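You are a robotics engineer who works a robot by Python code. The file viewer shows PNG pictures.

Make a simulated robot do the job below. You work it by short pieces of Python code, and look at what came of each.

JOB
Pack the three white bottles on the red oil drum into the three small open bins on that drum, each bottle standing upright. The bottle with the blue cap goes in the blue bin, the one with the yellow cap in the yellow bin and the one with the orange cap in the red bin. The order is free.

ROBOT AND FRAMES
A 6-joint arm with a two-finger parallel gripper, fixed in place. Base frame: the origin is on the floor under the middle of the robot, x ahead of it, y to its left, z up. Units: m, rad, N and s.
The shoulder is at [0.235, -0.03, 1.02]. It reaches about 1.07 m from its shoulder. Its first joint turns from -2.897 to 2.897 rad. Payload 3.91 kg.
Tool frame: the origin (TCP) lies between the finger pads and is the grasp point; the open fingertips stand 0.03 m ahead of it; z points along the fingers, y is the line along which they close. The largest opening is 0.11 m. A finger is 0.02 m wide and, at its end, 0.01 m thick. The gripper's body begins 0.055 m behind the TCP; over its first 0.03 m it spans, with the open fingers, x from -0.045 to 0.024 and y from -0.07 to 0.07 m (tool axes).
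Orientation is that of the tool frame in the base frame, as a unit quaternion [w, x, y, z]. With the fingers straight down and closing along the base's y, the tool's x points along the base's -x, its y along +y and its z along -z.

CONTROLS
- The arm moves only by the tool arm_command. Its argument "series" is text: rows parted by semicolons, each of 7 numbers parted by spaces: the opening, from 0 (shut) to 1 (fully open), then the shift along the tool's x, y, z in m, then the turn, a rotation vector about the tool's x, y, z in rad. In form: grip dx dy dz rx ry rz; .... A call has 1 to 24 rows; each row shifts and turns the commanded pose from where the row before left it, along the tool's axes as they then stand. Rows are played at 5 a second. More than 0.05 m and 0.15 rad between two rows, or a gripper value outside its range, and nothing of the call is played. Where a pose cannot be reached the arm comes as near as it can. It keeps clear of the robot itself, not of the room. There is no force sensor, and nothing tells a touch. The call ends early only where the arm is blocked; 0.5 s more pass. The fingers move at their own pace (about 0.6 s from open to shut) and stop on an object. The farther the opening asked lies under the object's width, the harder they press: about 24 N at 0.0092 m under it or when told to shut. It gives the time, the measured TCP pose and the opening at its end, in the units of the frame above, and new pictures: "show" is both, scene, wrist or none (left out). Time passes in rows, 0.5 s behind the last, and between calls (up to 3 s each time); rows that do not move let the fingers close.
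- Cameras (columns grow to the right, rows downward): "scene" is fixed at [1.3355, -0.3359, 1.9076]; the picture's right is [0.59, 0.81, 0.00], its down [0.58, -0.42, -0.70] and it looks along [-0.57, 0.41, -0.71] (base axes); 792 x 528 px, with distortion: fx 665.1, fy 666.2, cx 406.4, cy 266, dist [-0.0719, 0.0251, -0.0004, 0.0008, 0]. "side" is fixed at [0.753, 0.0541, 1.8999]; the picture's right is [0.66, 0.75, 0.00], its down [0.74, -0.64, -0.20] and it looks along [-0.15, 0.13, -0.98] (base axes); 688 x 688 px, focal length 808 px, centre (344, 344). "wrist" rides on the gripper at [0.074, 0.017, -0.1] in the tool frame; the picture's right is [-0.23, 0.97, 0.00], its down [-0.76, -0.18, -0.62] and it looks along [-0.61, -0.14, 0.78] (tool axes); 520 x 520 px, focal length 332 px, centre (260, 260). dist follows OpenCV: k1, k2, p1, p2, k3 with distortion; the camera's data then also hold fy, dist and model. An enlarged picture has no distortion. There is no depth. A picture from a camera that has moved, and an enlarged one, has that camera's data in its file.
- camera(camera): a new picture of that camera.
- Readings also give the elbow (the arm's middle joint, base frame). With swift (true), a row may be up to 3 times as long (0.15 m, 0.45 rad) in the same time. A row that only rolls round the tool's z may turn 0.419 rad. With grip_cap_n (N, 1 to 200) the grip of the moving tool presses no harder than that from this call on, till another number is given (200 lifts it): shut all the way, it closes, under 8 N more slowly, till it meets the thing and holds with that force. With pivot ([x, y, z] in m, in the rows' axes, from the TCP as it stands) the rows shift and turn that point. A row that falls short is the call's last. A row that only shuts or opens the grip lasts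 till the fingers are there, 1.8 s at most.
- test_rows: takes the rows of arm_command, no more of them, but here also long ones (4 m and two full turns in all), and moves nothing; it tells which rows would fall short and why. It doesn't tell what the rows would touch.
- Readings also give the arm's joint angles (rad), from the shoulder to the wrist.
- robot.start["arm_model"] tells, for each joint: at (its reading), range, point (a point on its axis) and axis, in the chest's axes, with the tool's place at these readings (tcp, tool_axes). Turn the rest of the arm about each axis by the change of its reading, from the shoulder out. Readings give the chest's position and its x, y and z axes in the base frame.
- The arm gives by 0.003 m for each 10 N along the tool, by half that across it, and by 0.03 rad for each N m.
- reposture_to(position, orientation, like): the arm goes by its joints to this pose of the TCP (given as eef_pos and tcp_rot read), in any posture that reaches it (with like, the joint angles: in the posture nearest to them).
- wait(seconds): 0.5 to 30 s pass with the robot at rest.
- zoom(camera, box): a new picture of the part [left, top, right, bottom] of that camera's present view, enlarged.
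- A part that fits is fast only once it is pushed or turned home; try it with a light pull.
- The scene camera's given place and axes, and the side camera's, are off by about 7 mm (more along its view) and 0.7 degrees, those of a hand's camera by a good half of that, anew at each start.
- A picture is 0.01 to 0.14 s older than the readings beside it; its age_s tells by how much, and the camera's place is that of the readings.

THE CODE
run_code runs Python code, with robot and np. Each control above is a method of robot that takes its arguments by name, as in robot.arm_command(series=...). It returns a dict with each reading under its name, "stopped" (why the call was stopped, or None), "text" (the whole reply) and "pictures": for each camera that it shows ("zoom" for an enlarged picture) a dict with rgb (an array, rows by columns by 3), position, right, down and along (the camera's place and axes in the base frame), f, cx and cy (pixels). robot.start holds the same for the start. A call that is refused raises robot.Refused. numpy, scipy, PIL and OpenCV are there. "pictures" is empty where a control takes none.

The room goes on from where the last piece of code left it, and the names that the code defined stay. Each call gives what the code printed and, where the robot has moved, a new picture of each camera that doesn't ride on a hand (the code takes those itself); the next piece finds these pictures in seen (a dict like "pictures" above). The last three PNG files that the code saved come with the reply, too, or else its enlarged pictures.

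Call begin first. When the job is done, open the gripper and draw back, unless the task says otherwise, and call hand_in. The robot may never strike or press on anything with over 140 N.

Request:
begin()

```text
The code runs in /workdir/runs/start0.
time: 0.0
eef_pos: [0.5721, 0.2757, 1.2849]
tcp_rot: [0.0, 0.0, 1.0, 0.0]
finger_gap: 0.11
joint angles: [-0.738, -0.04, 0.0, 1.614, -0.002, 1.566, 0.738]
elbow: [0.2523, -0.0139, 1.4519]
chest position: [0.2363, 0.0001, 1.02]
chest axes: [[1.0, 0.0002, -0.0001], [-0.0002, 1.0, 0.0], [0.0001, 0.0, 1.0]]
at 0 s; pictures: scene, side
```

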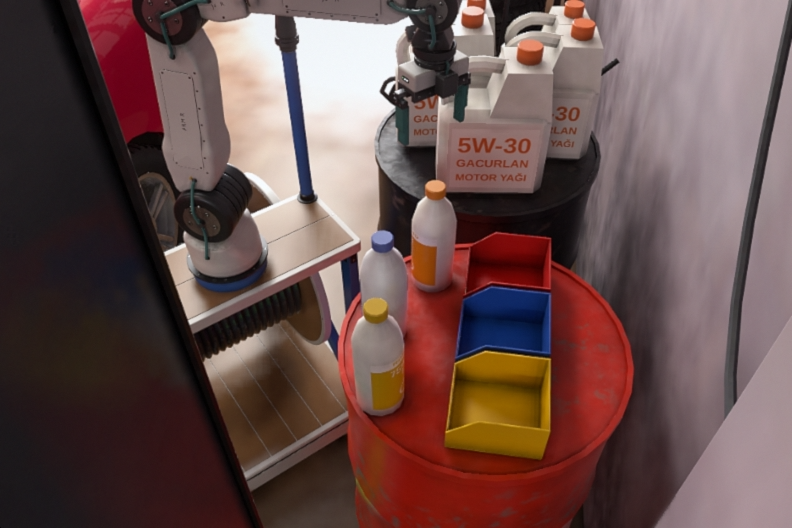

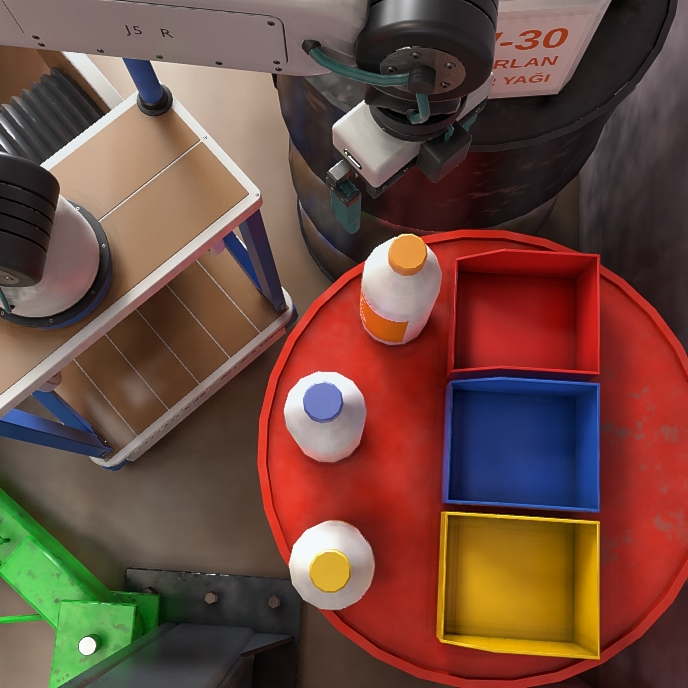

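```python
print(robot.start.keys())
for k,v in robot.start.items():
    if k!='pictures': print(k, v)
for k,p in robot.start['pictures'].items():
    print(k,{a:b for a,b in p.items() if a!='rgb'})
from PIL import Image
z1=robot.zoom(camera='scene',box=[330,160,650,480])
z2=robot.zoom(camera='side',box=[250,210,688,688])
w=robot.camera(camera='wrist')
for n,z in (('z1',z1),('z2',z2),('w',w)):
    for k,p in z['pictures'].items():
        print(n,k,p['rgb'].shape,{a:b for a,b in p.items() if a!='rgb'})
        Image.fromarray(p['rgb']).save(n+'.png')
```

```text
dict_keys(['stopped', 'text', 'time', 'eef_pos', 'tcp_rot', 'finger_gap', 'joint angles', 'elbow', 'chest position', 'chest axes', 'pictures', 'arm_model'])
stopped None
text time: 0.0
eef_pos: [0.5721, 0.2757, 1.2849]
tcp_rot: [0.0, 0.0, 1.0, 0.0]
finger_gap: 0.11
joint angles: [-0.738, -0.04, 0.0, 1.614, -0.002, 1.566, 0.738]
elbow: [0.2523, -0.0139, 1.4519]
chest position: [0.2363, 0.0001, 1.02]
chest axes: [[1.0, 0.0002, -0.0001], [-0.0002, 1.0, 0.0], [0.0001, 0.0, 1.0]]
time 0.0
eef_pos [0.5721, 0.2757, 1.2849]
tcp_rot [0.0, 0.0, 1.0, 0.0]
finger_gap 0.11
joint angles [-0.738, -0.04, 0.0, 1.614, -0.002, 1.566, 0.738]
elbow [0.2523, -0.0139, 1.4519]
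chest position [0.2363, 0.0001, 1.02]
chest axes [[1.0, 0.0002, -0.0001], [-0.0002, 1.0, 0.0], [0.0001, 0.0, 1.0]]
arm_model {'at': [-0.73845, -0.03927, 0.0, 1.61426, -0.00209, 1.56486, 0.73862], 'range': [[-2.86234, 2.86234], [-1.46608, 2.05949], [0.0, 0.0], [0.03491, 2.56563], [-2.86234, 2.86234], [-2.00713, 2.00713], [-3.00197, 3.00197]], 'point': [[-0.0001, -0.03, -0.1499], [-0.0001, -0.03, 0.0001], [-0.0039, -0.0335, 0.129], [0.018, -0.0136, 0.4314], [0.1198, 0.0792, 0.4722], [0.3361, 0.276, 0.471], [0.3362, 0.276, 0.401]], 'axis': [[0.0001, 0.0, -1.0], [-0.6732, 0.7395, 0.0], [0.0, 0.0, 0.0], [-0.6732, 0.7395, 0.0], [0.7395, 0.6732, -0.0041], [-0.6732, 0.7395, -0.002], [0.0027, -0.0003, -1.0]], 'slides': [False, False, False, False, False, False, False], 'tcp': [0.3366, 0.2759, 0.266], 'tool_axes': [[-1.0, 0.0001, -0.0027], [0.0001, 1.0, -0.0003], [0.0027, -0.0003, -1.0]]}
scene {'position': array([ 1.3355, -0.3359,  1.9076]), 'right': array([0.5898, 0.8075, 0.    ]), 'down': array([ 0.5765, -0.421 , -0.7003]), 'along': array([-0.5655,  0.413 , -0.7138]), 'f': 665.1, 'cx': 406.4, 'cy': 266.0, 'fy': 666.2, 'dist': array([-0.0719,  0.0251, -0.0004,  0.0008,  0.    ]), 'model': 'radial', 'age_s': 0.101}
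wrist {'position': array([0.4977, 0.2935, 1.3851]), 'right': array([2.288e-01, 9.735e-01, 1.000e-04]), 'down': array([ 0.7608, -0.1789,  0.6239]), 'along': array([ 0.6073, -0.1426, -0.7816]), 'f': 331.5, 'cx': 260.0, 'cy': 260.0, 'age_s': 0.122}
side {'position': array([0.753 , 0.0541, 1.8999]), 'right': array([0.6583, 0.7527, 0.    ]), 'down': array([ 0.737 , -0.6446, -0.2031]), 'along': array([-0.1529,  0.1337, -0.9792]), 'f': 808.4, 'cx': 344.0, 'cy': 344.0, 'age_s': 0.093}
z1 zoom (524, 792, 3) {'position': array([ 1.3355, -0.3359,  1.9076]), 'right': array([0.5898, 0.8075, 0.    ]), 'down': array([ 0.5765, -0.421 , -0.7003]), 'along': array([-0.5655,  0.413 , -0.7138]), 'f': 1075.3, 'cx': 258.3, 'cy': 172.7, 'age_s': 0.101}
z2 zoom (688, 688, 3) {'position': array([0.753 , 0.0541, 1.8999]), 'right': array([0.6583, 0.7527, 0.    ]), 'down': array([ 0.737 , -0.6446, -0.2031]), 'along': array([-0.1529,  0.1337, -0.9792]), 'f': 1163.6, 'cx': 192.9, 'cy': 192.9, 'age_s': 0.093}
w wrist (520, 520, 3) {'position': array([0.4977, 0.2935, 1.3851]), 'right': array([2.288e-01, 9.735e-01, 1.000e-04]), 'down': array([ 0.7608, -0.1789,  0.6239]), 'along': array([ 0.6073, -0.1426, -0.7816]), 'f': 331.5, 'cx': 260.0, 'cy': 260.0, 'age_s': 0.122}
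at 0 s; pictures: z1.png, z2.png, w.png
```

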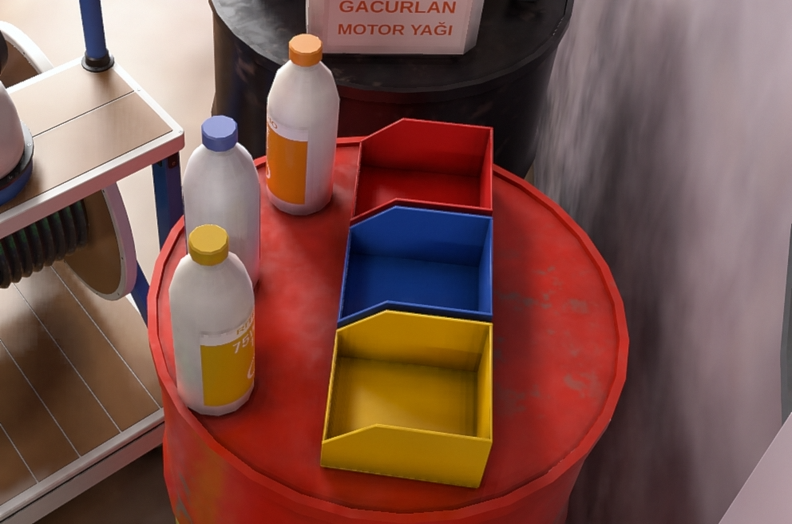

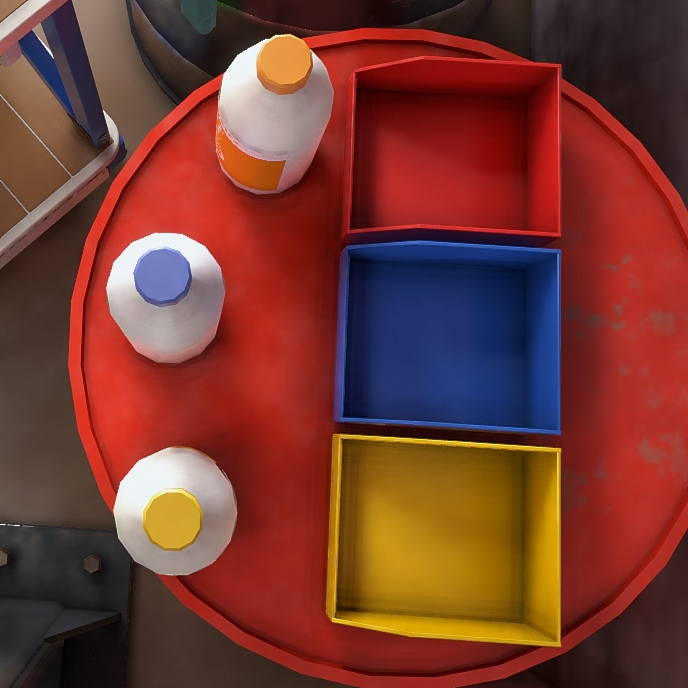

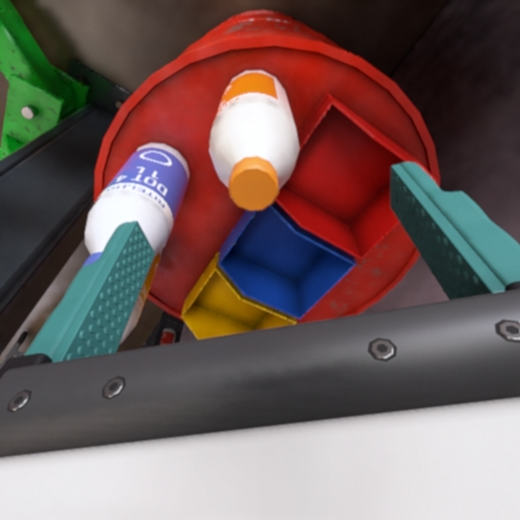

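```python
import cv2
from scipy.spatial.transform import Rotation as Rot
np.set_printoptions(precision=4,suppress=True)
def ray(p,u,v):
    if 'dist' in p and p.get('dist') is not None:
        K=np.array([[p['f'],0,p['cx']],[0,p.get('fy',p['f']),p['cy']],[0,0,1]])
        x,y=cv2.undistortPoints(np.array([[[u,v]]],float),K,np.array(p['dist']))[0,0]
    else:
        x,y=(u-p['cx'])/p['f'],(v-p['cy'])/p['f']
    d=x*np.array(p['right'])+y*np.array(p['down'])+np.array(p['along'])
    return np.array(p['position']),d/np.linalg.norm(d)
def tri(*rs):
    A=np.zeros((3,3));b=np.zeros(3)
    for o,d in rs:
        M=np.eye(3)-np.outer(d,d);A+=M;b+=M@o
    x=np.linalg.solve(A,b)
    return x,np.array([np.linalg.norm(np.cross(x-o,d)) for o,d in rs])
def onz(r,z):
    o,d=r;return o+d*(z-o[2])/d[2]
def proj(p,X):
    q=np.array(X)-p['position'];x,y,z=q@p['right'],q@p['down'],q@p['along']
    x/=z;y/=z
    if p.get('dist') is not None:
        k1,k2,p1,p2,k3=p['dist'];r2=x*x+y*y;s=1+k1*r2+k2*r2*r2
        x,y=x*s+2*p1*x*y+p2*(r2+2*x*x),y*s+p1*(r2+2*y*y)+2*p2*x*y
    return np.array([p['f']*x+p['cx'],p.get('fy',p['f'])*y+p['cy']])
S=z1['pictures']['zoom'];D=z2['pictures']['zoom'];W=w['pictures']['wrist']
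print('orange',tri(ray(S,305.5,43),ray(D,284,60),ray(W,253,188)))
print('orange',tri(ray(S,305.5,43),ray(D,284,60)), tri(ray(D,284,60),ray(W,253,188)))
print('blue',tri(ray(S,218.5,126),ray(D,162,274)))
print('yellow',tri(ray(S,208,237),ray(D,172,519)))
for n,a,b in [('red back far',(493,127),(561,65)),('red back near',(492,210),(561,236)),('blue back far',(492,217),(561,250)),('blue back near',(492,315),(561,433)),('y back far',(492,323),(561,449)),('y back near',(492,441),(560,646)),
  ('y front near',(323,439),(327,618)),('y front far',(337,329),(333,435)),('red front far',(360,142),(353,71))]:
    print(n,tri(ray(S,*a),ray(D,*b)))
```

```text
orange (array([0.6076, 0.2617, 1.1547]), array([0.0009, 0.0007, 0.0006]))
orange (array([0.6083, 0.2608, 1.1561]), array([0.0006, 0.0006])) (array([0.6081, 0.2621, 1.1534]), array([0., 0.]))
blue (array([0.6638, 0.1051, 1.1576]), array([0.0005, 0.0005]))
yellow (array([0.7828, 0.0107, 1.1597]), array([0.0002, 0.0002]))
red back far (array([0.7282, 0.4659, 1.0063]), array([0.0017, 0.0017]))
red back near (array([0.8266, 0.3672, 1.0063]), array([0.0022, 0.0022]))
blue back far (array([0.8345, 0.3594, 1.0065]), array([0.0022, 0.0022]))
blue back near (array([0.9332, 0.2611, 1.007 ]), array([0.0021, 0.0021]))
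y back far (array([0.9412, 0.2526, 1.0087]), array([0.0019, 0.0019]))
y back near (array([1.0396, 0.154 , 1.0098]), array([0.0014, 0.0014]))
y front near (array([0.9241, 0.0419, 0.9666]), array([0.0014, 0.0014]))
y front far (array([0.827 , 0.1382, 0.9635]), array([0.0017, 0.0017]))
red front far (array([0.6148, 0.3529, 0.9565]), array([0.0015, 0.0015]))
at 0 s; pictures: none, as the robot has not moved
```

```python
zs=[]
for i,(c,b) in enumerate([('scene',[335,285,425,425]),('scene',[390,170,480,300]),('scene',[430,335,570,470])]):
    z=robot.zoom(camera=c,box=b)['pictures']['zoom'];zs.append(z)
    print(z['rgb'].shape,z['f'],z['cx'],z['cy'])
    Image.fromarray(z['rgb']).save(f'a{i}.png')
```

```text
(524, 792, 3) 2478.4 494.9 -70.9
(524, 792, 3) 2680.7 280.5 386.8
(524, 792, 3) 2542.9 34.9 -263.6
at 0 s; pictures: a0.png, a1.png, a2.png
```

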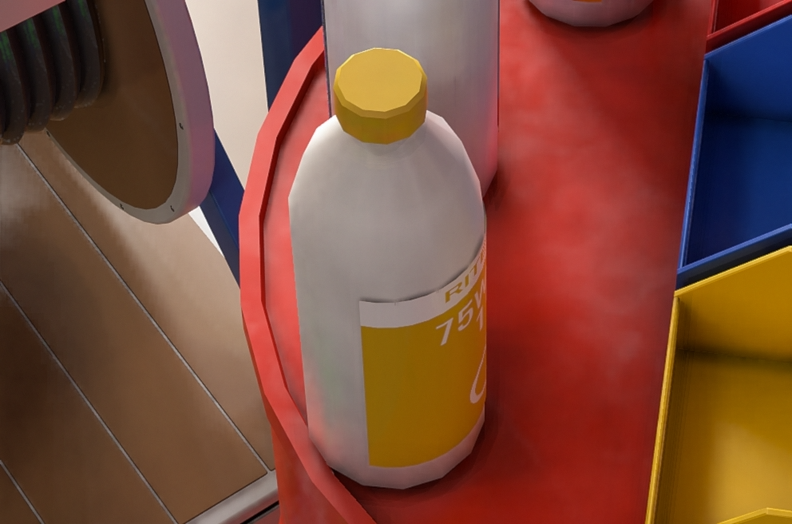

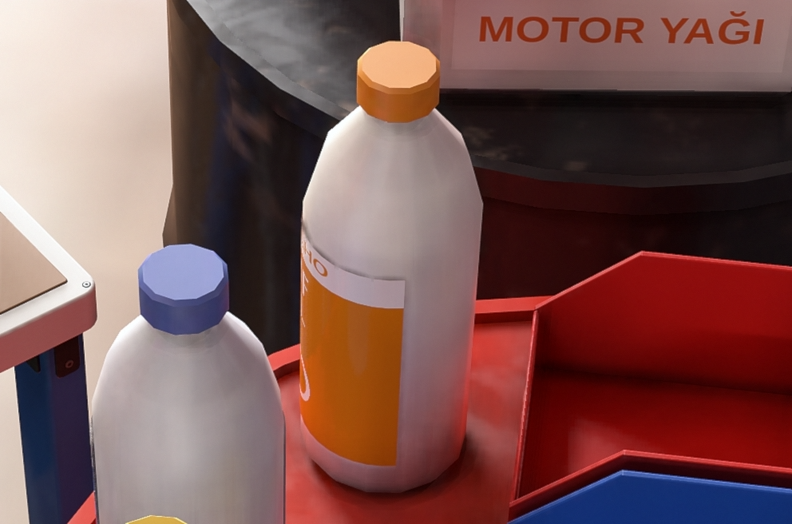

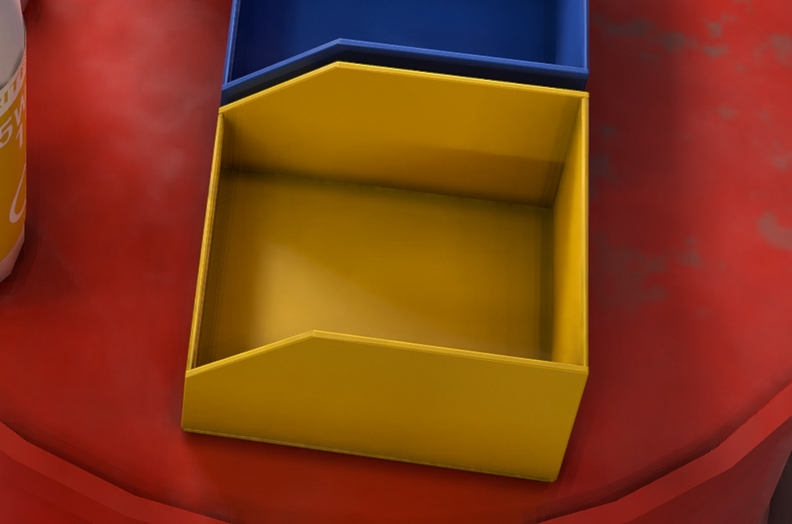

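```python
def vert(r,xy):
    o,d=r;t=((np.array(xy)-o[:2])@d[:2])/(d[:2]@d[:2]);X=o+t*d;return X,np.linalg.norm(X[:2]-xy)
print('bin bottom back near',vert(ray(zs[2],555,481),[1.0396,0.154]))
print('bin top back near',vert(ray(zs[2],588,368),[1.0396,0.154]))
print('bin bottom front near',vert(ray(zs[2],182,430),[0.9241,0.0419]))
print('bin inner floor back far',vert(ray(zs[2],553,208),[0.9412,0.2526-0.004]))
cy_=np.array([0.7828,0.0107,1.1597]);co=np.array([0.6083,0.2608,1.1561])
for z,c,wd,wb in ((zs[0],cy_,427-333,486-290),(zs[1],co,440-357,483-302)):
    dep=(c-z['position'])@z['along'];print('cap dia',wd*dep/z['f'],'body',wb*(dep+0.06)/z['f'])
h=(S['position']-co)[:2];h/=np.linalg.norm(h)
print('cap top front',vert(ray(zs[1],398,89),co[:2]+h*0.0185),'bottom',vert(ray(zs[1],398,123),co[:2]+h*0.0185),'base',vert(ray(zs[1],383,492),co[:2]+h*0.04))
h=(S['position']-cy_)[:2];h/=np.linalg.norm(h)
print('cap top front',vert(ray(zs[0],382,113),cy_[:2]+h*0.0185),'bottom',vert(ray(zs[0],382,143),cy_[:2]+h*0.0185),'base',vert(ray(zs[0],400,488),cy_[:2]+h*0.04))
```

```text
bin bottom back near (array([1.0386, 0.1534, 0.9193]), np.float64(0.0012064483032693377))
bin top back near (array([1.0384, 0.1533, 1.0105]), np.float64(0.0014232085985199832))
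bin bottom front near (array([0.9248, 0.0427, 0.9144]), np.float64(0.001051643224758571))
bin inner floor back far (array([0.94  , 0.2478, 0.9216]), np.float64(0.0014463902341421311))
cap dia 0.037531300427695286 body 0.08300175085539055
cap dia 0.03697147021300407 body 0.08467571209012573
cap top front (array([0.6225, 0.2489, 1.1564]), np.float64(0.00017584293494089134)) bottom (array([0.6229, 0.2494, 1.137 ]), np.float64(0.0004318485060855303)) base (array([0.6395, 0.2358, 0.916 ]), np.float64(0.0004187631900409495))
cap top front (array([0.7986, 0.0011, 1.1595]), np.float64(0.0002704235678207435)) bottom (array([0.7983, 0.0006, 1.1411]), np.float64(0.00032976781514661873)) base (array([ 0.8166, -0.0106,  0.9202]), np.float64(0.00011643019002969483))
at 0 s; pictures: none, as the robot has not moved
```

```python
def q2R(q): return Rot.from_quat([q[1],q[2],q[3],q[0]])
cmd={'p':np.array(robot.start['eef_pos']),'R':q2R(robot.start['tcp_rot']),'g':1.0}
R0=cmd['R']
def rows_to(p=None,R=None,g=None,step=0.03,rstep=0.12,smooth=True):
    p0,Ra=cmd['p'].copy(),cmd['R']
    p=p0 if p is None else np.array(p,float);R=Ra if R is None else R;g=cmd['g'] if g is None else g
    rv=(Ra.inv()*R).as_rotvec();dist=np.linalg.norm(p-p0)
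    k=1.5 if smooth else 1
    n=max(1,int(np.ceil(k*max(dist/step,np.linalg.norm(rv)/rstep))))
    t=np.linspace(0,1,n+1);s=3*t*t-2*t**3 if smooth else t
    rows=[]
    for i in range(n):
        Ri=Ra*Rot.from_rotvec(rv*s[i]);ds=s[i+1]-s[i]
        d=Ri.inv().apply((p-p0)*ds)
        rows.append([g,*d,*(rv*ds)])
    return rows,p,R,g
def fmt(rows): return '; '.join(' '.join(f'{x:.6f}' for x in r) for r in rows)
def go(p=None,R=None,g=None,step=0.03,hold=0,show=None,**kw):
    rows,p,R,g=rows_to(p,R,g,step)
    rows+= [[g,0,0,0,0,0,0]]*hold
    for i in range(0,len(rows),24):
        a=dict(series=fmt(rows[i:i+24]),**kw)
        if show and i+24>=len(rows): a['show']=show
        r=robot.arm_command(**a)
        if r['stopped']: 
            print('STOPPED',r['text']);cmd.update(p=np.array(r['eef_pos']),R=q2R(r['tcp_rot']),g=g);raise RuntimeError('stopped')
    cmd.update(p=p,R=R,g=g)
    print('t',r['time'],'pos',r['eef_pos'],'err',np.array(r['eef_pos'])-p,'rot err',(R.inv()*q2R(r['tcp_rot'])).as_rotvec(),'gap',r['finger_gap'])
    return r
def snap(c,name,box=None):
    p=robot.zoom(camera=c,box=box)['pictures']['zoom'] if box is not None else robot.camera(camera=c)['pictures'][c]
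    if name: Image.fromarray(p['rgb']).save(name+'.png')
    return p
def around(c,X,h):
    p=robot.start['pictures'][c] if c!='wrist' else snap('wrist',None)
    u,v=proj(p,X);H,Wd=p['rgb'].shape[:2];hw=h*Wd/H
    return [int(max(0,u-hw)),int(max(0,v-h)),int(min(Wd,u+hw)),int(min(H,v+h))]
r=go([0.608,0.261,1.24])
Po=snap('scene','b0',around('scene',[0.608,0.261,1.22],70))
r=go(g=0.34,hold=5)
print(r['text'])
Pc=snap('scene','b1',around('scene',[0.608,0.261,1.22],70))
Wc=snap('wrist','b2')
```

```text
t 1.1 pos [0.6082, 0.2623, 1.2403] err [0.0002 0.0013 0.0003] rot err [0. 0. 0.] gap 0.11
t 3.2 pos [0.6072, 0.2619, 1.2416] err [-0.0008  0.0009  0.0016] rot err [0. 0. 0.] gap 0.0378
time: 3.2
eef_pos: [0.6072, 0.2619, 1.2416]
tcp_rot: [0.0, 0.0, 1.0, 0.0]
finger_gap: 0.0378
joint angles: [-0.665, -0.002, 0.0, 1.679, -0.002, 1.463, 0.667]
elbow: [0.2666, -0.006, 1.452]
joints allow a turn about the tool's z of: [2.269, -3.665]
chest position: [0.2363, 0.0001, 1.02]
chest axes: [[1.0, 0.0, -0.0001], [0.0, 1.0, 0.0], [0.0001, 0.0, 1.0]]
at 3 s; pictures: scene, side, b0.png, b1.png, b2.png
```

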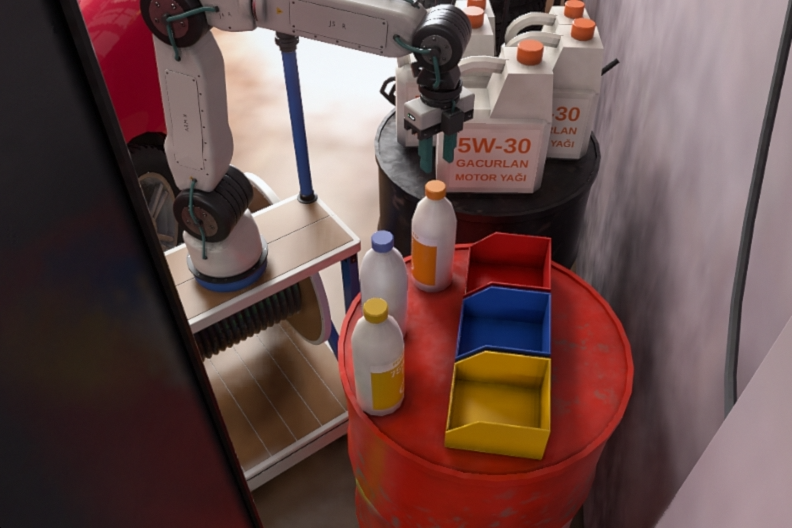

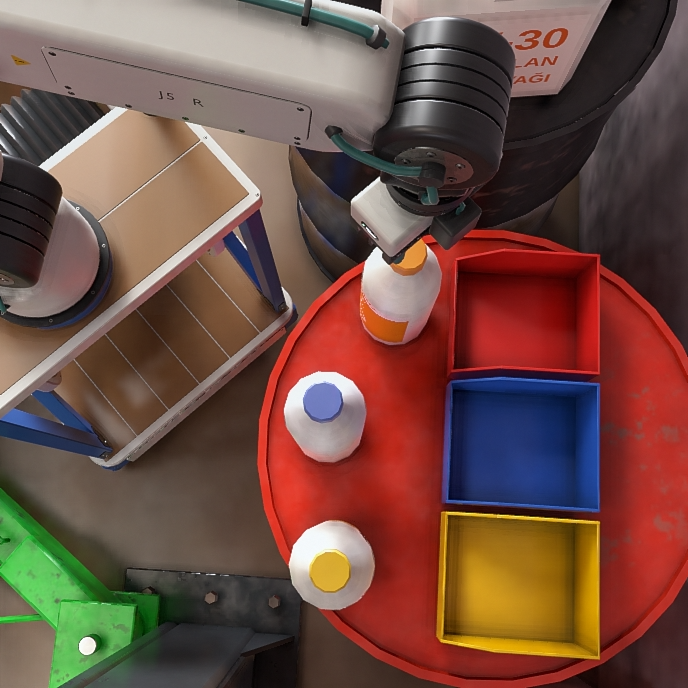

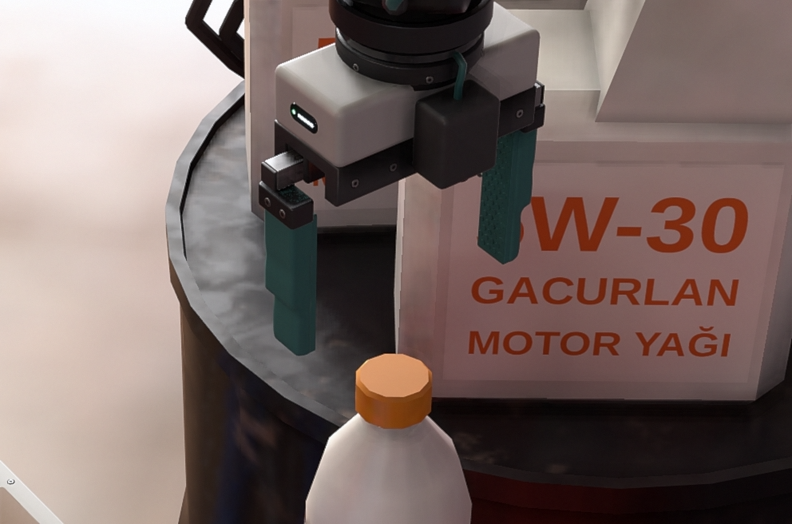

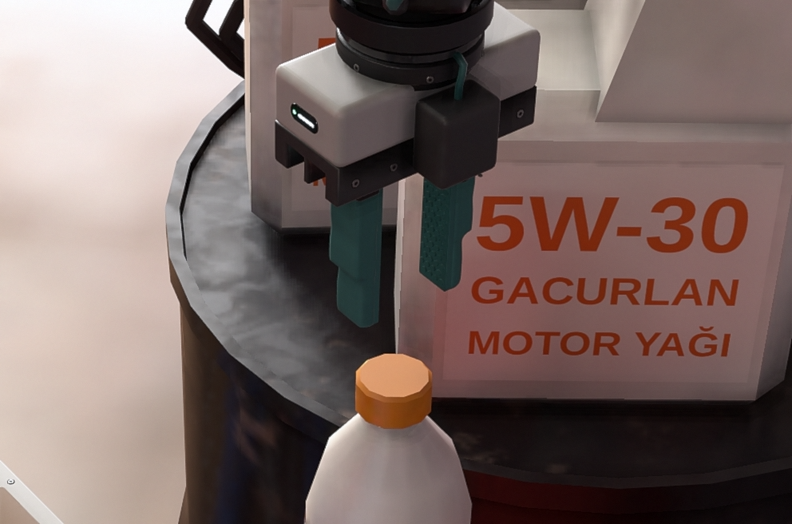

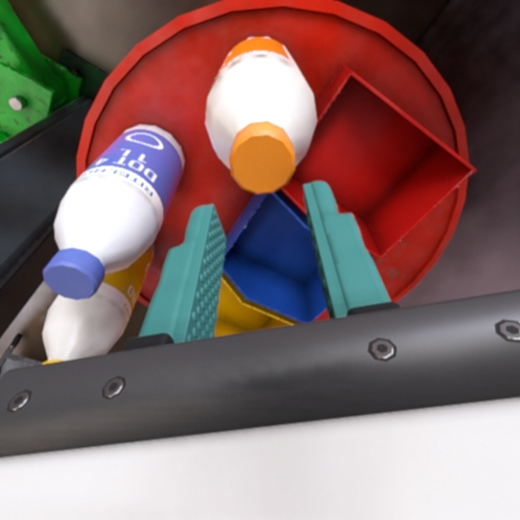

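```python
from PIL import ImageDraw
def overlay(p,polys,name,scale=1):
    im=Image.fromarray(p['rgb']);im=im.resize((im.width*scale,im.height*scale),Image.LANCZOS);d=ImageDraw.Draw(im)
    for poly,col in polys:
        pts=[tuple((proj(p,X)+0.0)*scale) for X in poly];d.line(pts+[pts[0]],fill=col,width=1)
    im.save(name+'.png')
def circ(c,r,n=36): return [np.array(c)+r*np.array([np.cos(a),np.sin(a),0]) for a in np.linspace(0,2*np.pi,n,endpoint=False)]
def tips(p,R,gap,z=0.03):
    return [([p+R.apply([x,s*(gap/2+t),z]) for x,t in ((-.01,0),(.01,0),(.01,.01),(-.01,.01))],'lime') for s in (1,-1)]
pp=np.array([0.608,0.2615,1.2405])
overlay(Pc,tips(pp,R0,0.0378)+[(circ(co,0.0185),'blue')],'c0',2)
overlay(Wc,tips(pp,R0,0.0378)+[(circ(co,0.0185),'blue')],'c1',2)
print(Wc['position'])
print(tri(ray(Wc,262.5,163),ray(W,253,188)),tri(ray(Wc,262.5,163),ray(Pc,394,376)))
```

```text
[0.5336 0.2798 1.3402]
(array([0.6048, 0.2639, 1.1615]), array([0.0008, 0.0008])) (array([0.6076, 0.2627, 1.1538]), array([0.0014, 0.0014]))
at 3 s; pictures: c0.png, c1.png
```

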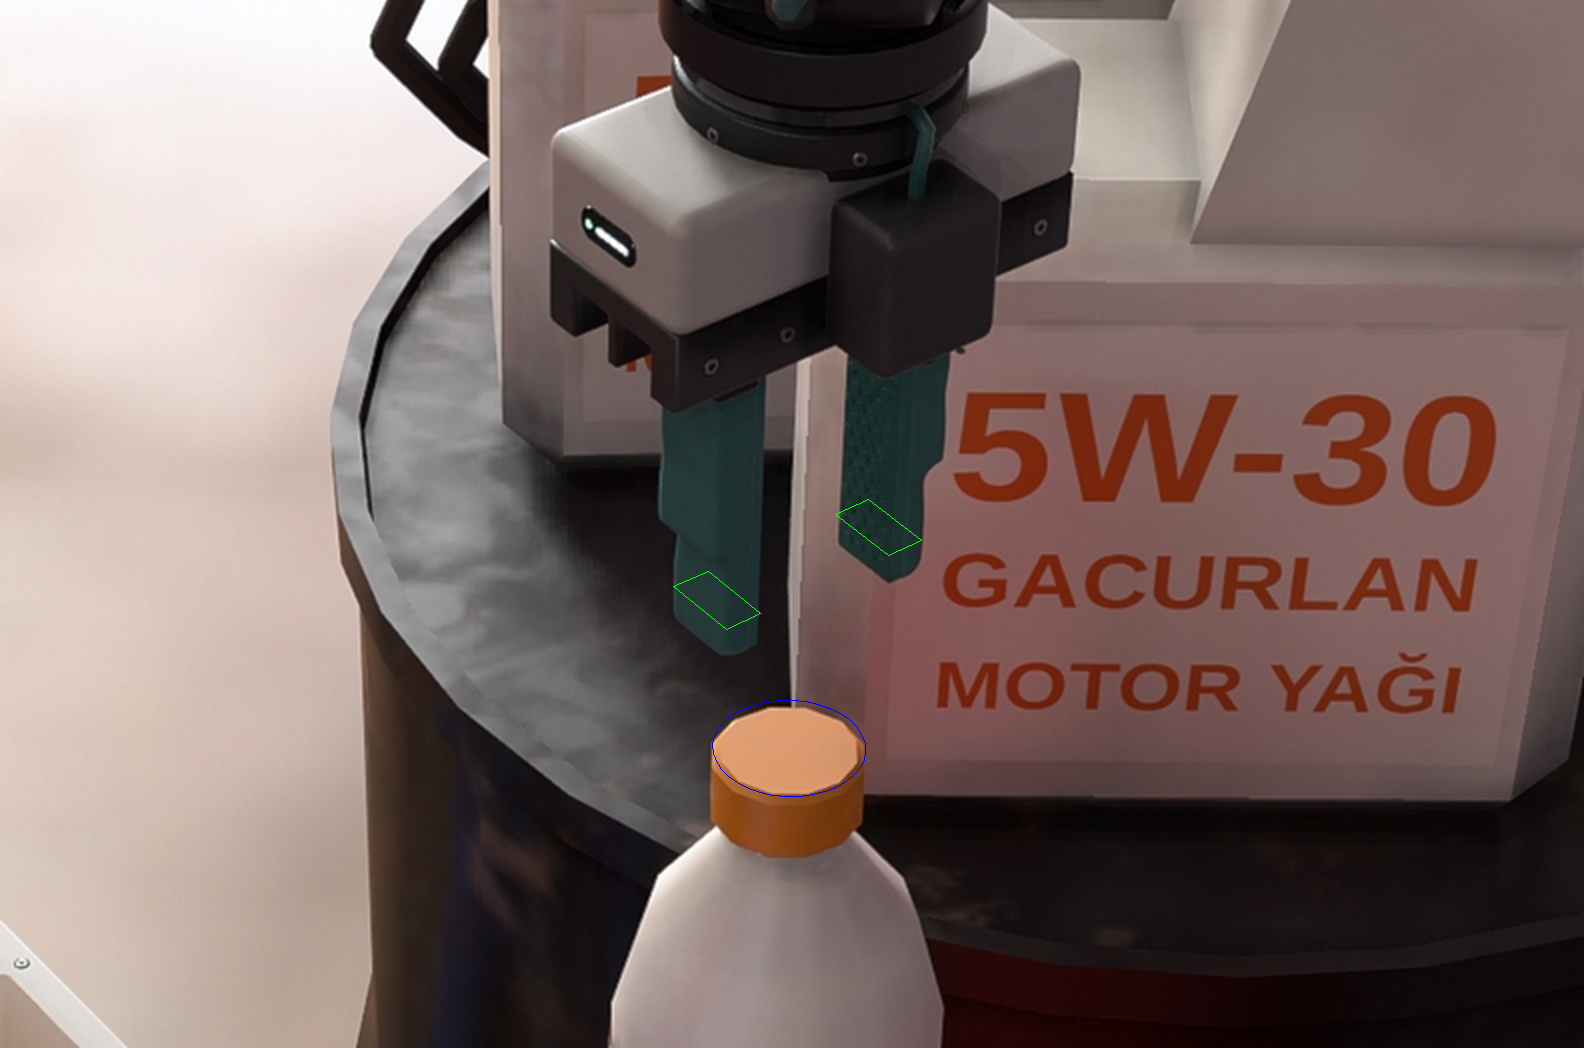

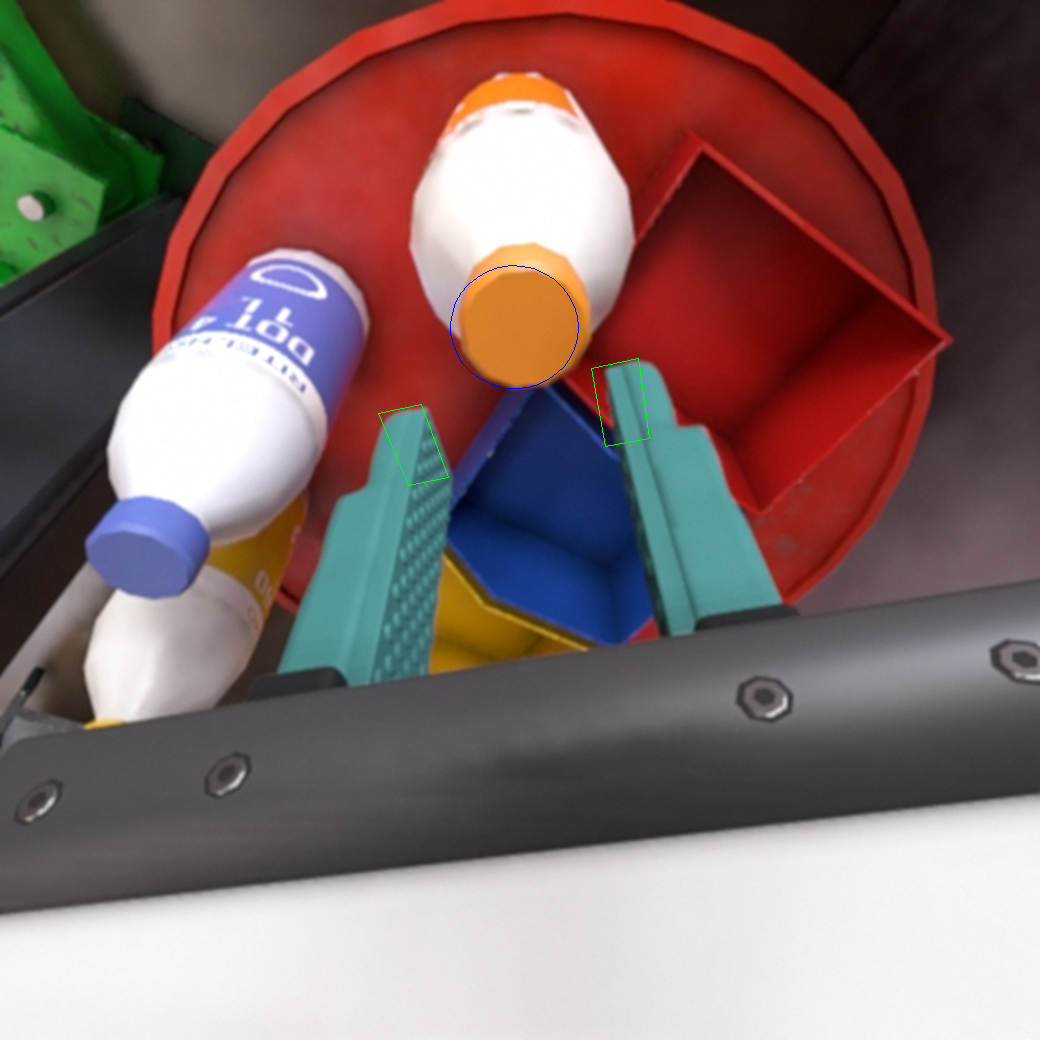

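```python
print(tri(ray(Wc,262.5-5,163),ray(Pc,394,376-14)))
r=go(g=0.7,hold=3)
r=go([0.605,0.263,1.205])
P=snap('scene',None,around('scene',[0.605,0.263,1.17],44))
Wz=snap('wrist',None,[130,90,390,350])
pp=cmd['p']
c1=tri(ray(Wc,262.5-5,163),ray(Pc,394,376-14))[0]
overlay(P,tips(pp,R0,r['finger_gap'])+[(circ(c1,0.0185),'blue')],'c0',1)
overlay(Wz,tips(pp,R0,r['finger_gap'])+[(circ(c1,0.0185),'blue')],'c1',2)
```

```text
(array([0.6052, 0.2621, 1.1608]), array([0.0004, 0.0004]))
t 4.7 pos [0.6071, 0.2615, 1.242] err [-0.0009  0.0005  0.002 ] rot err [0. 0. 0.] gap 0.0766
t 5.4 pos [0.6052, 0.2644, 1.2058] err [0.0002 0.0014 0.0008] rot err [0.002 0.    0.   ] gap 0.0766
at 5 s; pictures: scene, side, c0.png, c1.png
```

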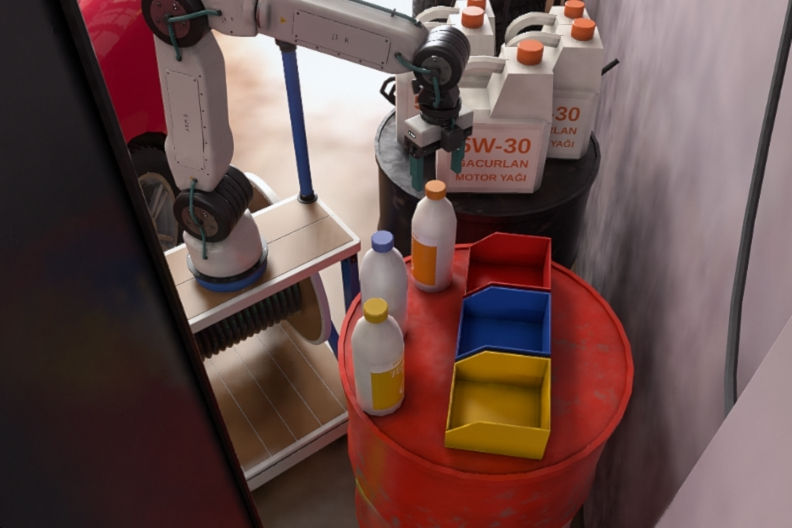

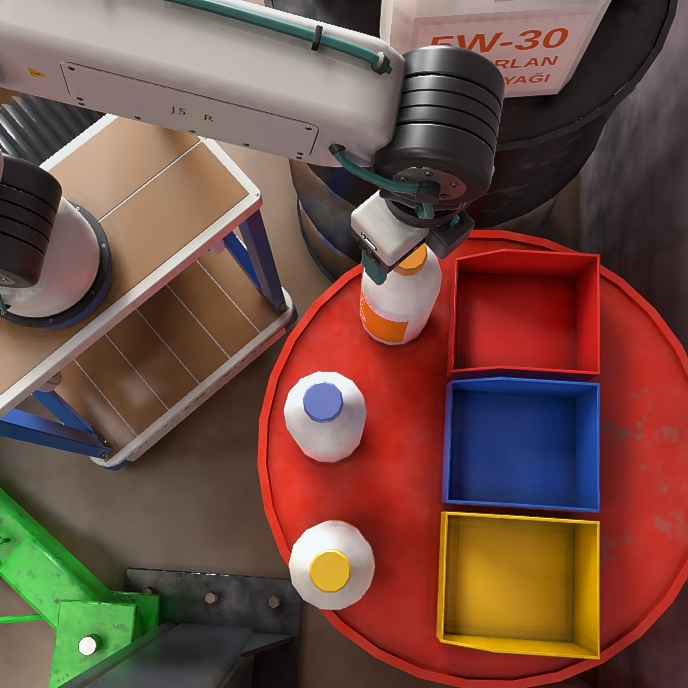

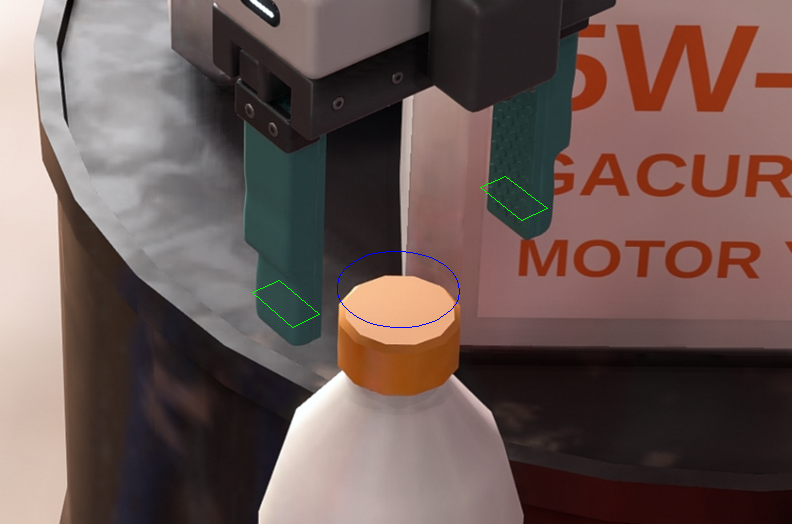

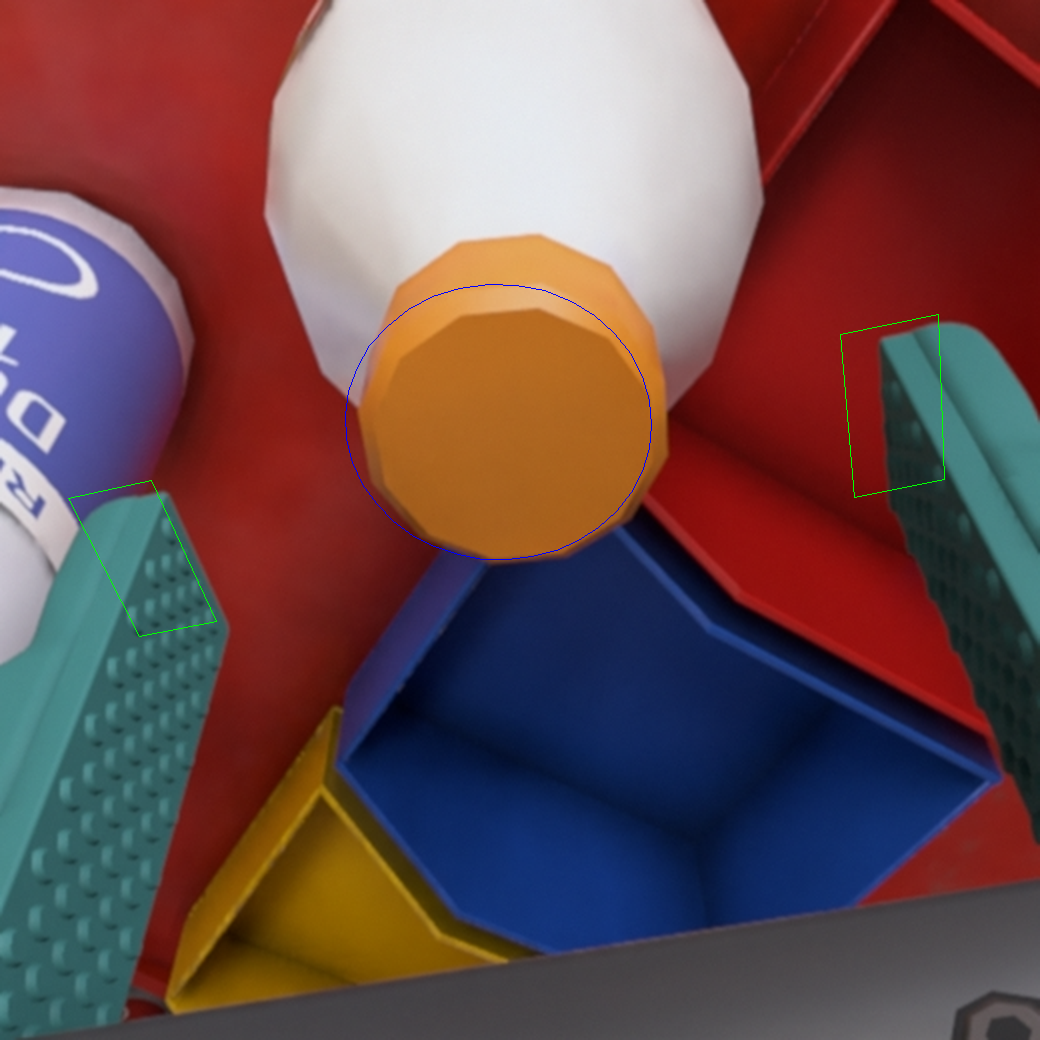

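```python
vs=np.array([onz(ray(Wz,u/2,v/2),1.160) for u,v in [(540,309),(462,316),(398,358),(609,340),(652,394)]])
cc=onz(ray(Wz,514/2,434/2),1.160);print(cc)
ang=np.degrees(np.arctan2(vs[:,1]-cc[1],vs[:,0]-cc[0]));print(ang,ang%30)
```

```text
[0.6063 0.2637 1.16  ]
[ 156.1935 -171.6578 -139.281   124.6454   94.8244] [ 6.1935  8.3422 10.719   4.6454  4.8244]
at 5 s; pictures: none, as the robot has not moved
```

```python
def Ry(deg): return Rot.from_euler('z',deg,degrees=True)*R0
r=go([0.6055,0.262,1.195],Ry(-8))
r=go([0.6055,0.262,1.169],step=0.012,hold=1)
P=snap('scene','c0',around('scene',[0.605,0.263,1.15],44))
r=go(g=0.0,hold=6)
P=snap('scene','c1',around('scene',[0.605,0.263,1.15],44))
Wz=snap('wrist','c2')
```

```text
t 6.2 pos [0.6044, 0.2624, 1.1935] err [-0.0011  0.0004 -0.0015] rot err [0.0021 0.0019 0.0004] gap 0.0766
t 7.3 pos [0.6056, 0.2628, 1.1682] err [ 0.0001  0.0008 -0.0008] rot err [ 0.0021  0.0019 -0.0016] gap 0.0766
t 9.7 pos [0.604, 0.2625, 1.1683] err [-0.0015  0.0005 -0.0007] rot err [ 0.0001  0.002  -0.0016] gap 0.0364
at 10 s; pictures: scene, side, c0.png, c1.png, c2.png
```

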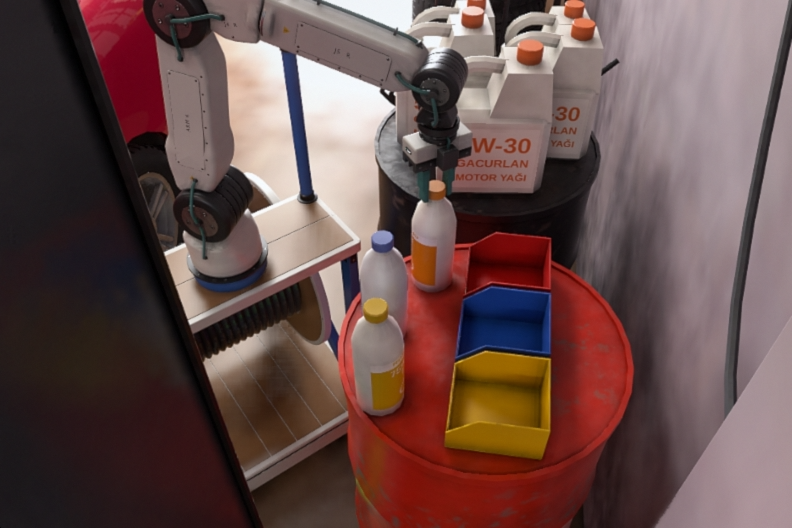

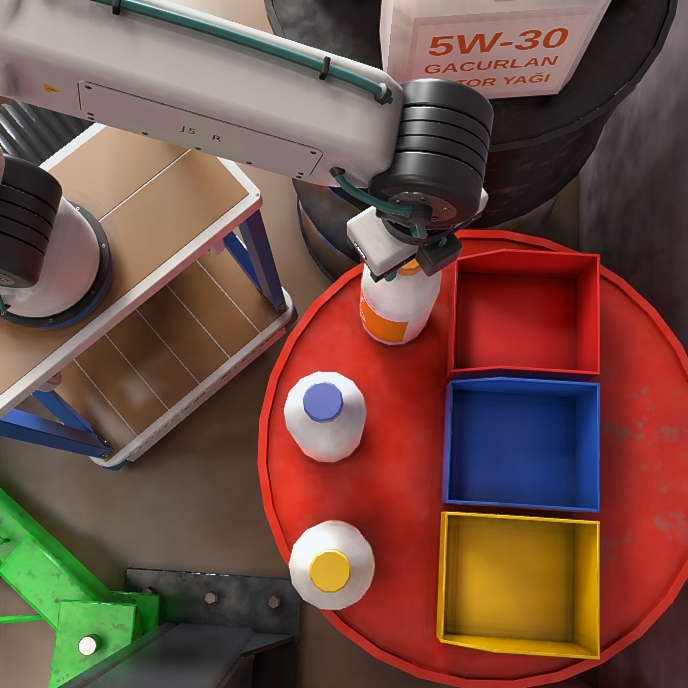

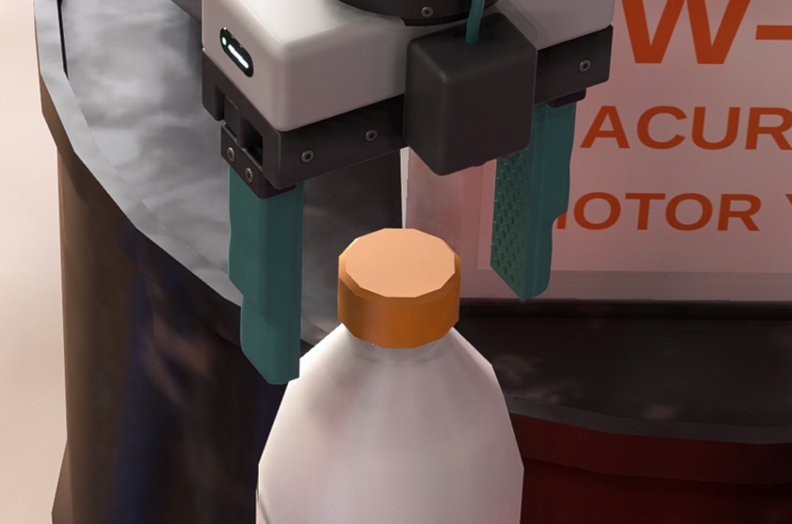

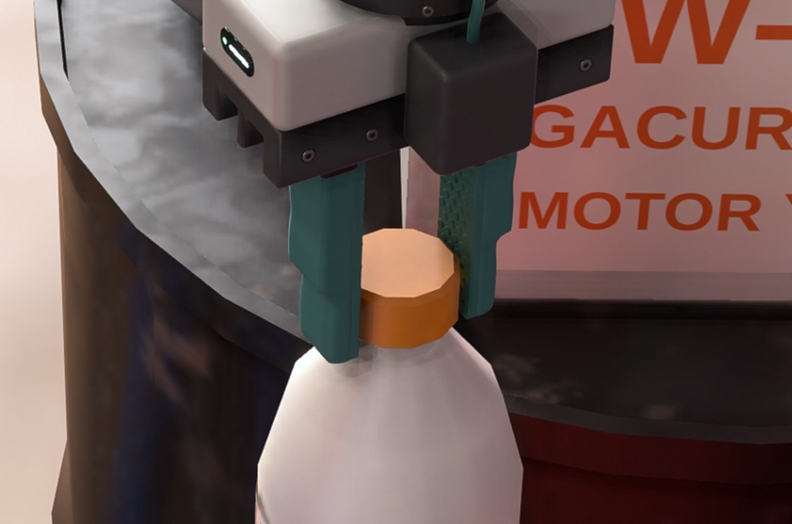

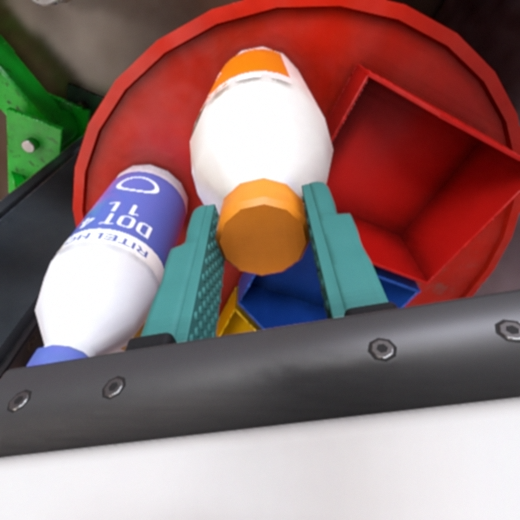

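```python
Wg=Wz
r=go([0.6055,0.262,1.19],step=0.008,hold=3)
P=snap('scene','c1',around('scene',[0.605,0.263,1.06],80))
Wz=snap('wrist','c2')
```

```text
t 11.2 pos [0.6041, 0.2622, 1.1898] err [-0.0014  0.0002 -0.0002] rot err [ 0.0021  0.0019 -0.0016] gap 0.0364
at 11 s; pictures: scene, side, c1.png, c2.png
```

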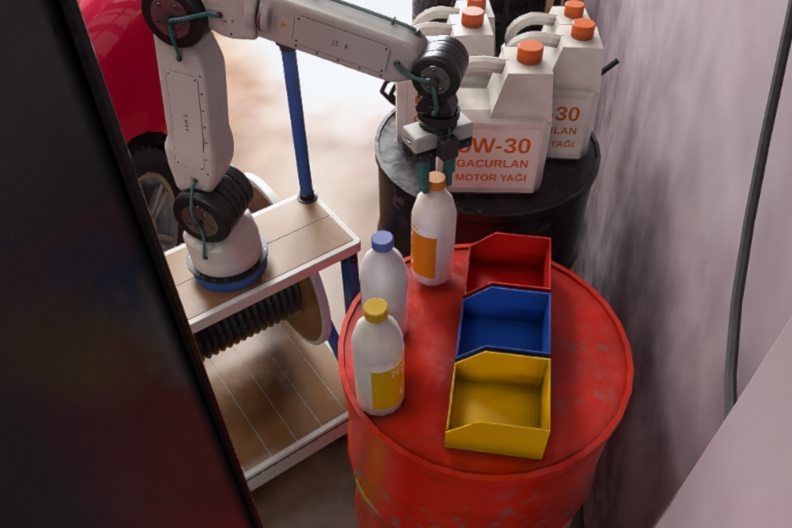

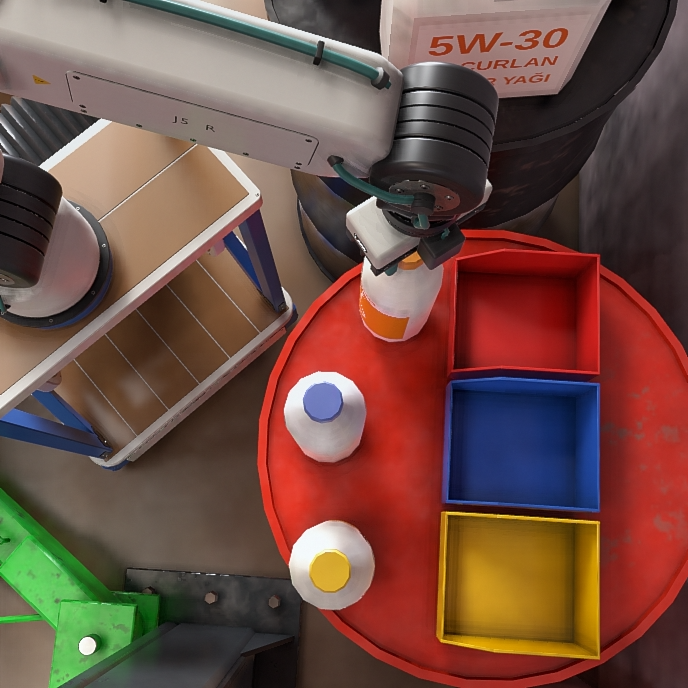

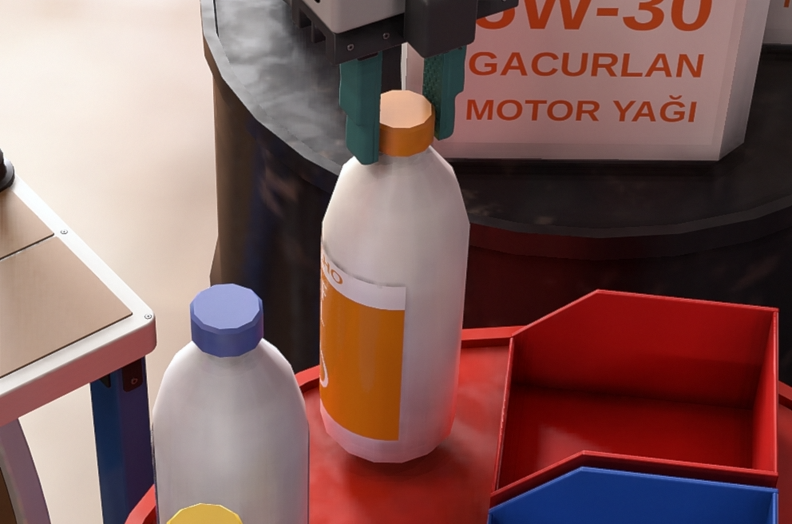

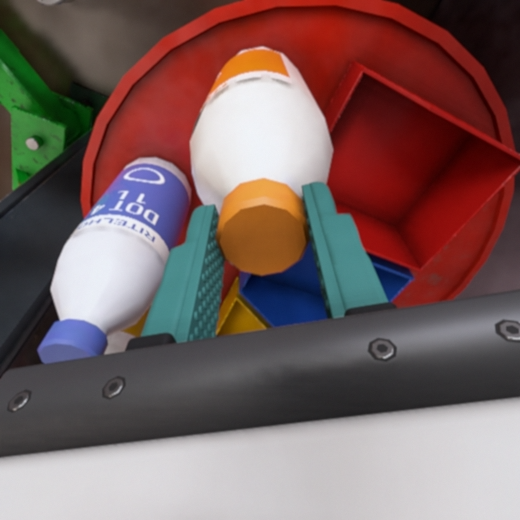

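```python
r=go([0.6055,0.262,1.29],step=0.02)
r=go([0.718,0.361,1.29],step=0.02,hold=2)
P=snap('scene','c1',around('scene',[0.718,0.361,1.08],100))
Wz=snap('wrist','c2')
```

```text
t 13.1 pos [0.6061, 0.2613, 1.2908] err [ 0.0006 -0.0007  0.0008] rot err [ 0.0021  0.0019 -0.0016] gap 0.0364
t 16.0 pos [0.7183, 0.363, 1.2906] err [0.0003 0.002  0.0006] rot err [ 0.0021  0.0019 -0.0016] gap 0.0364
at 16 s; pictures: scene, side, c1.png, c2.png
```

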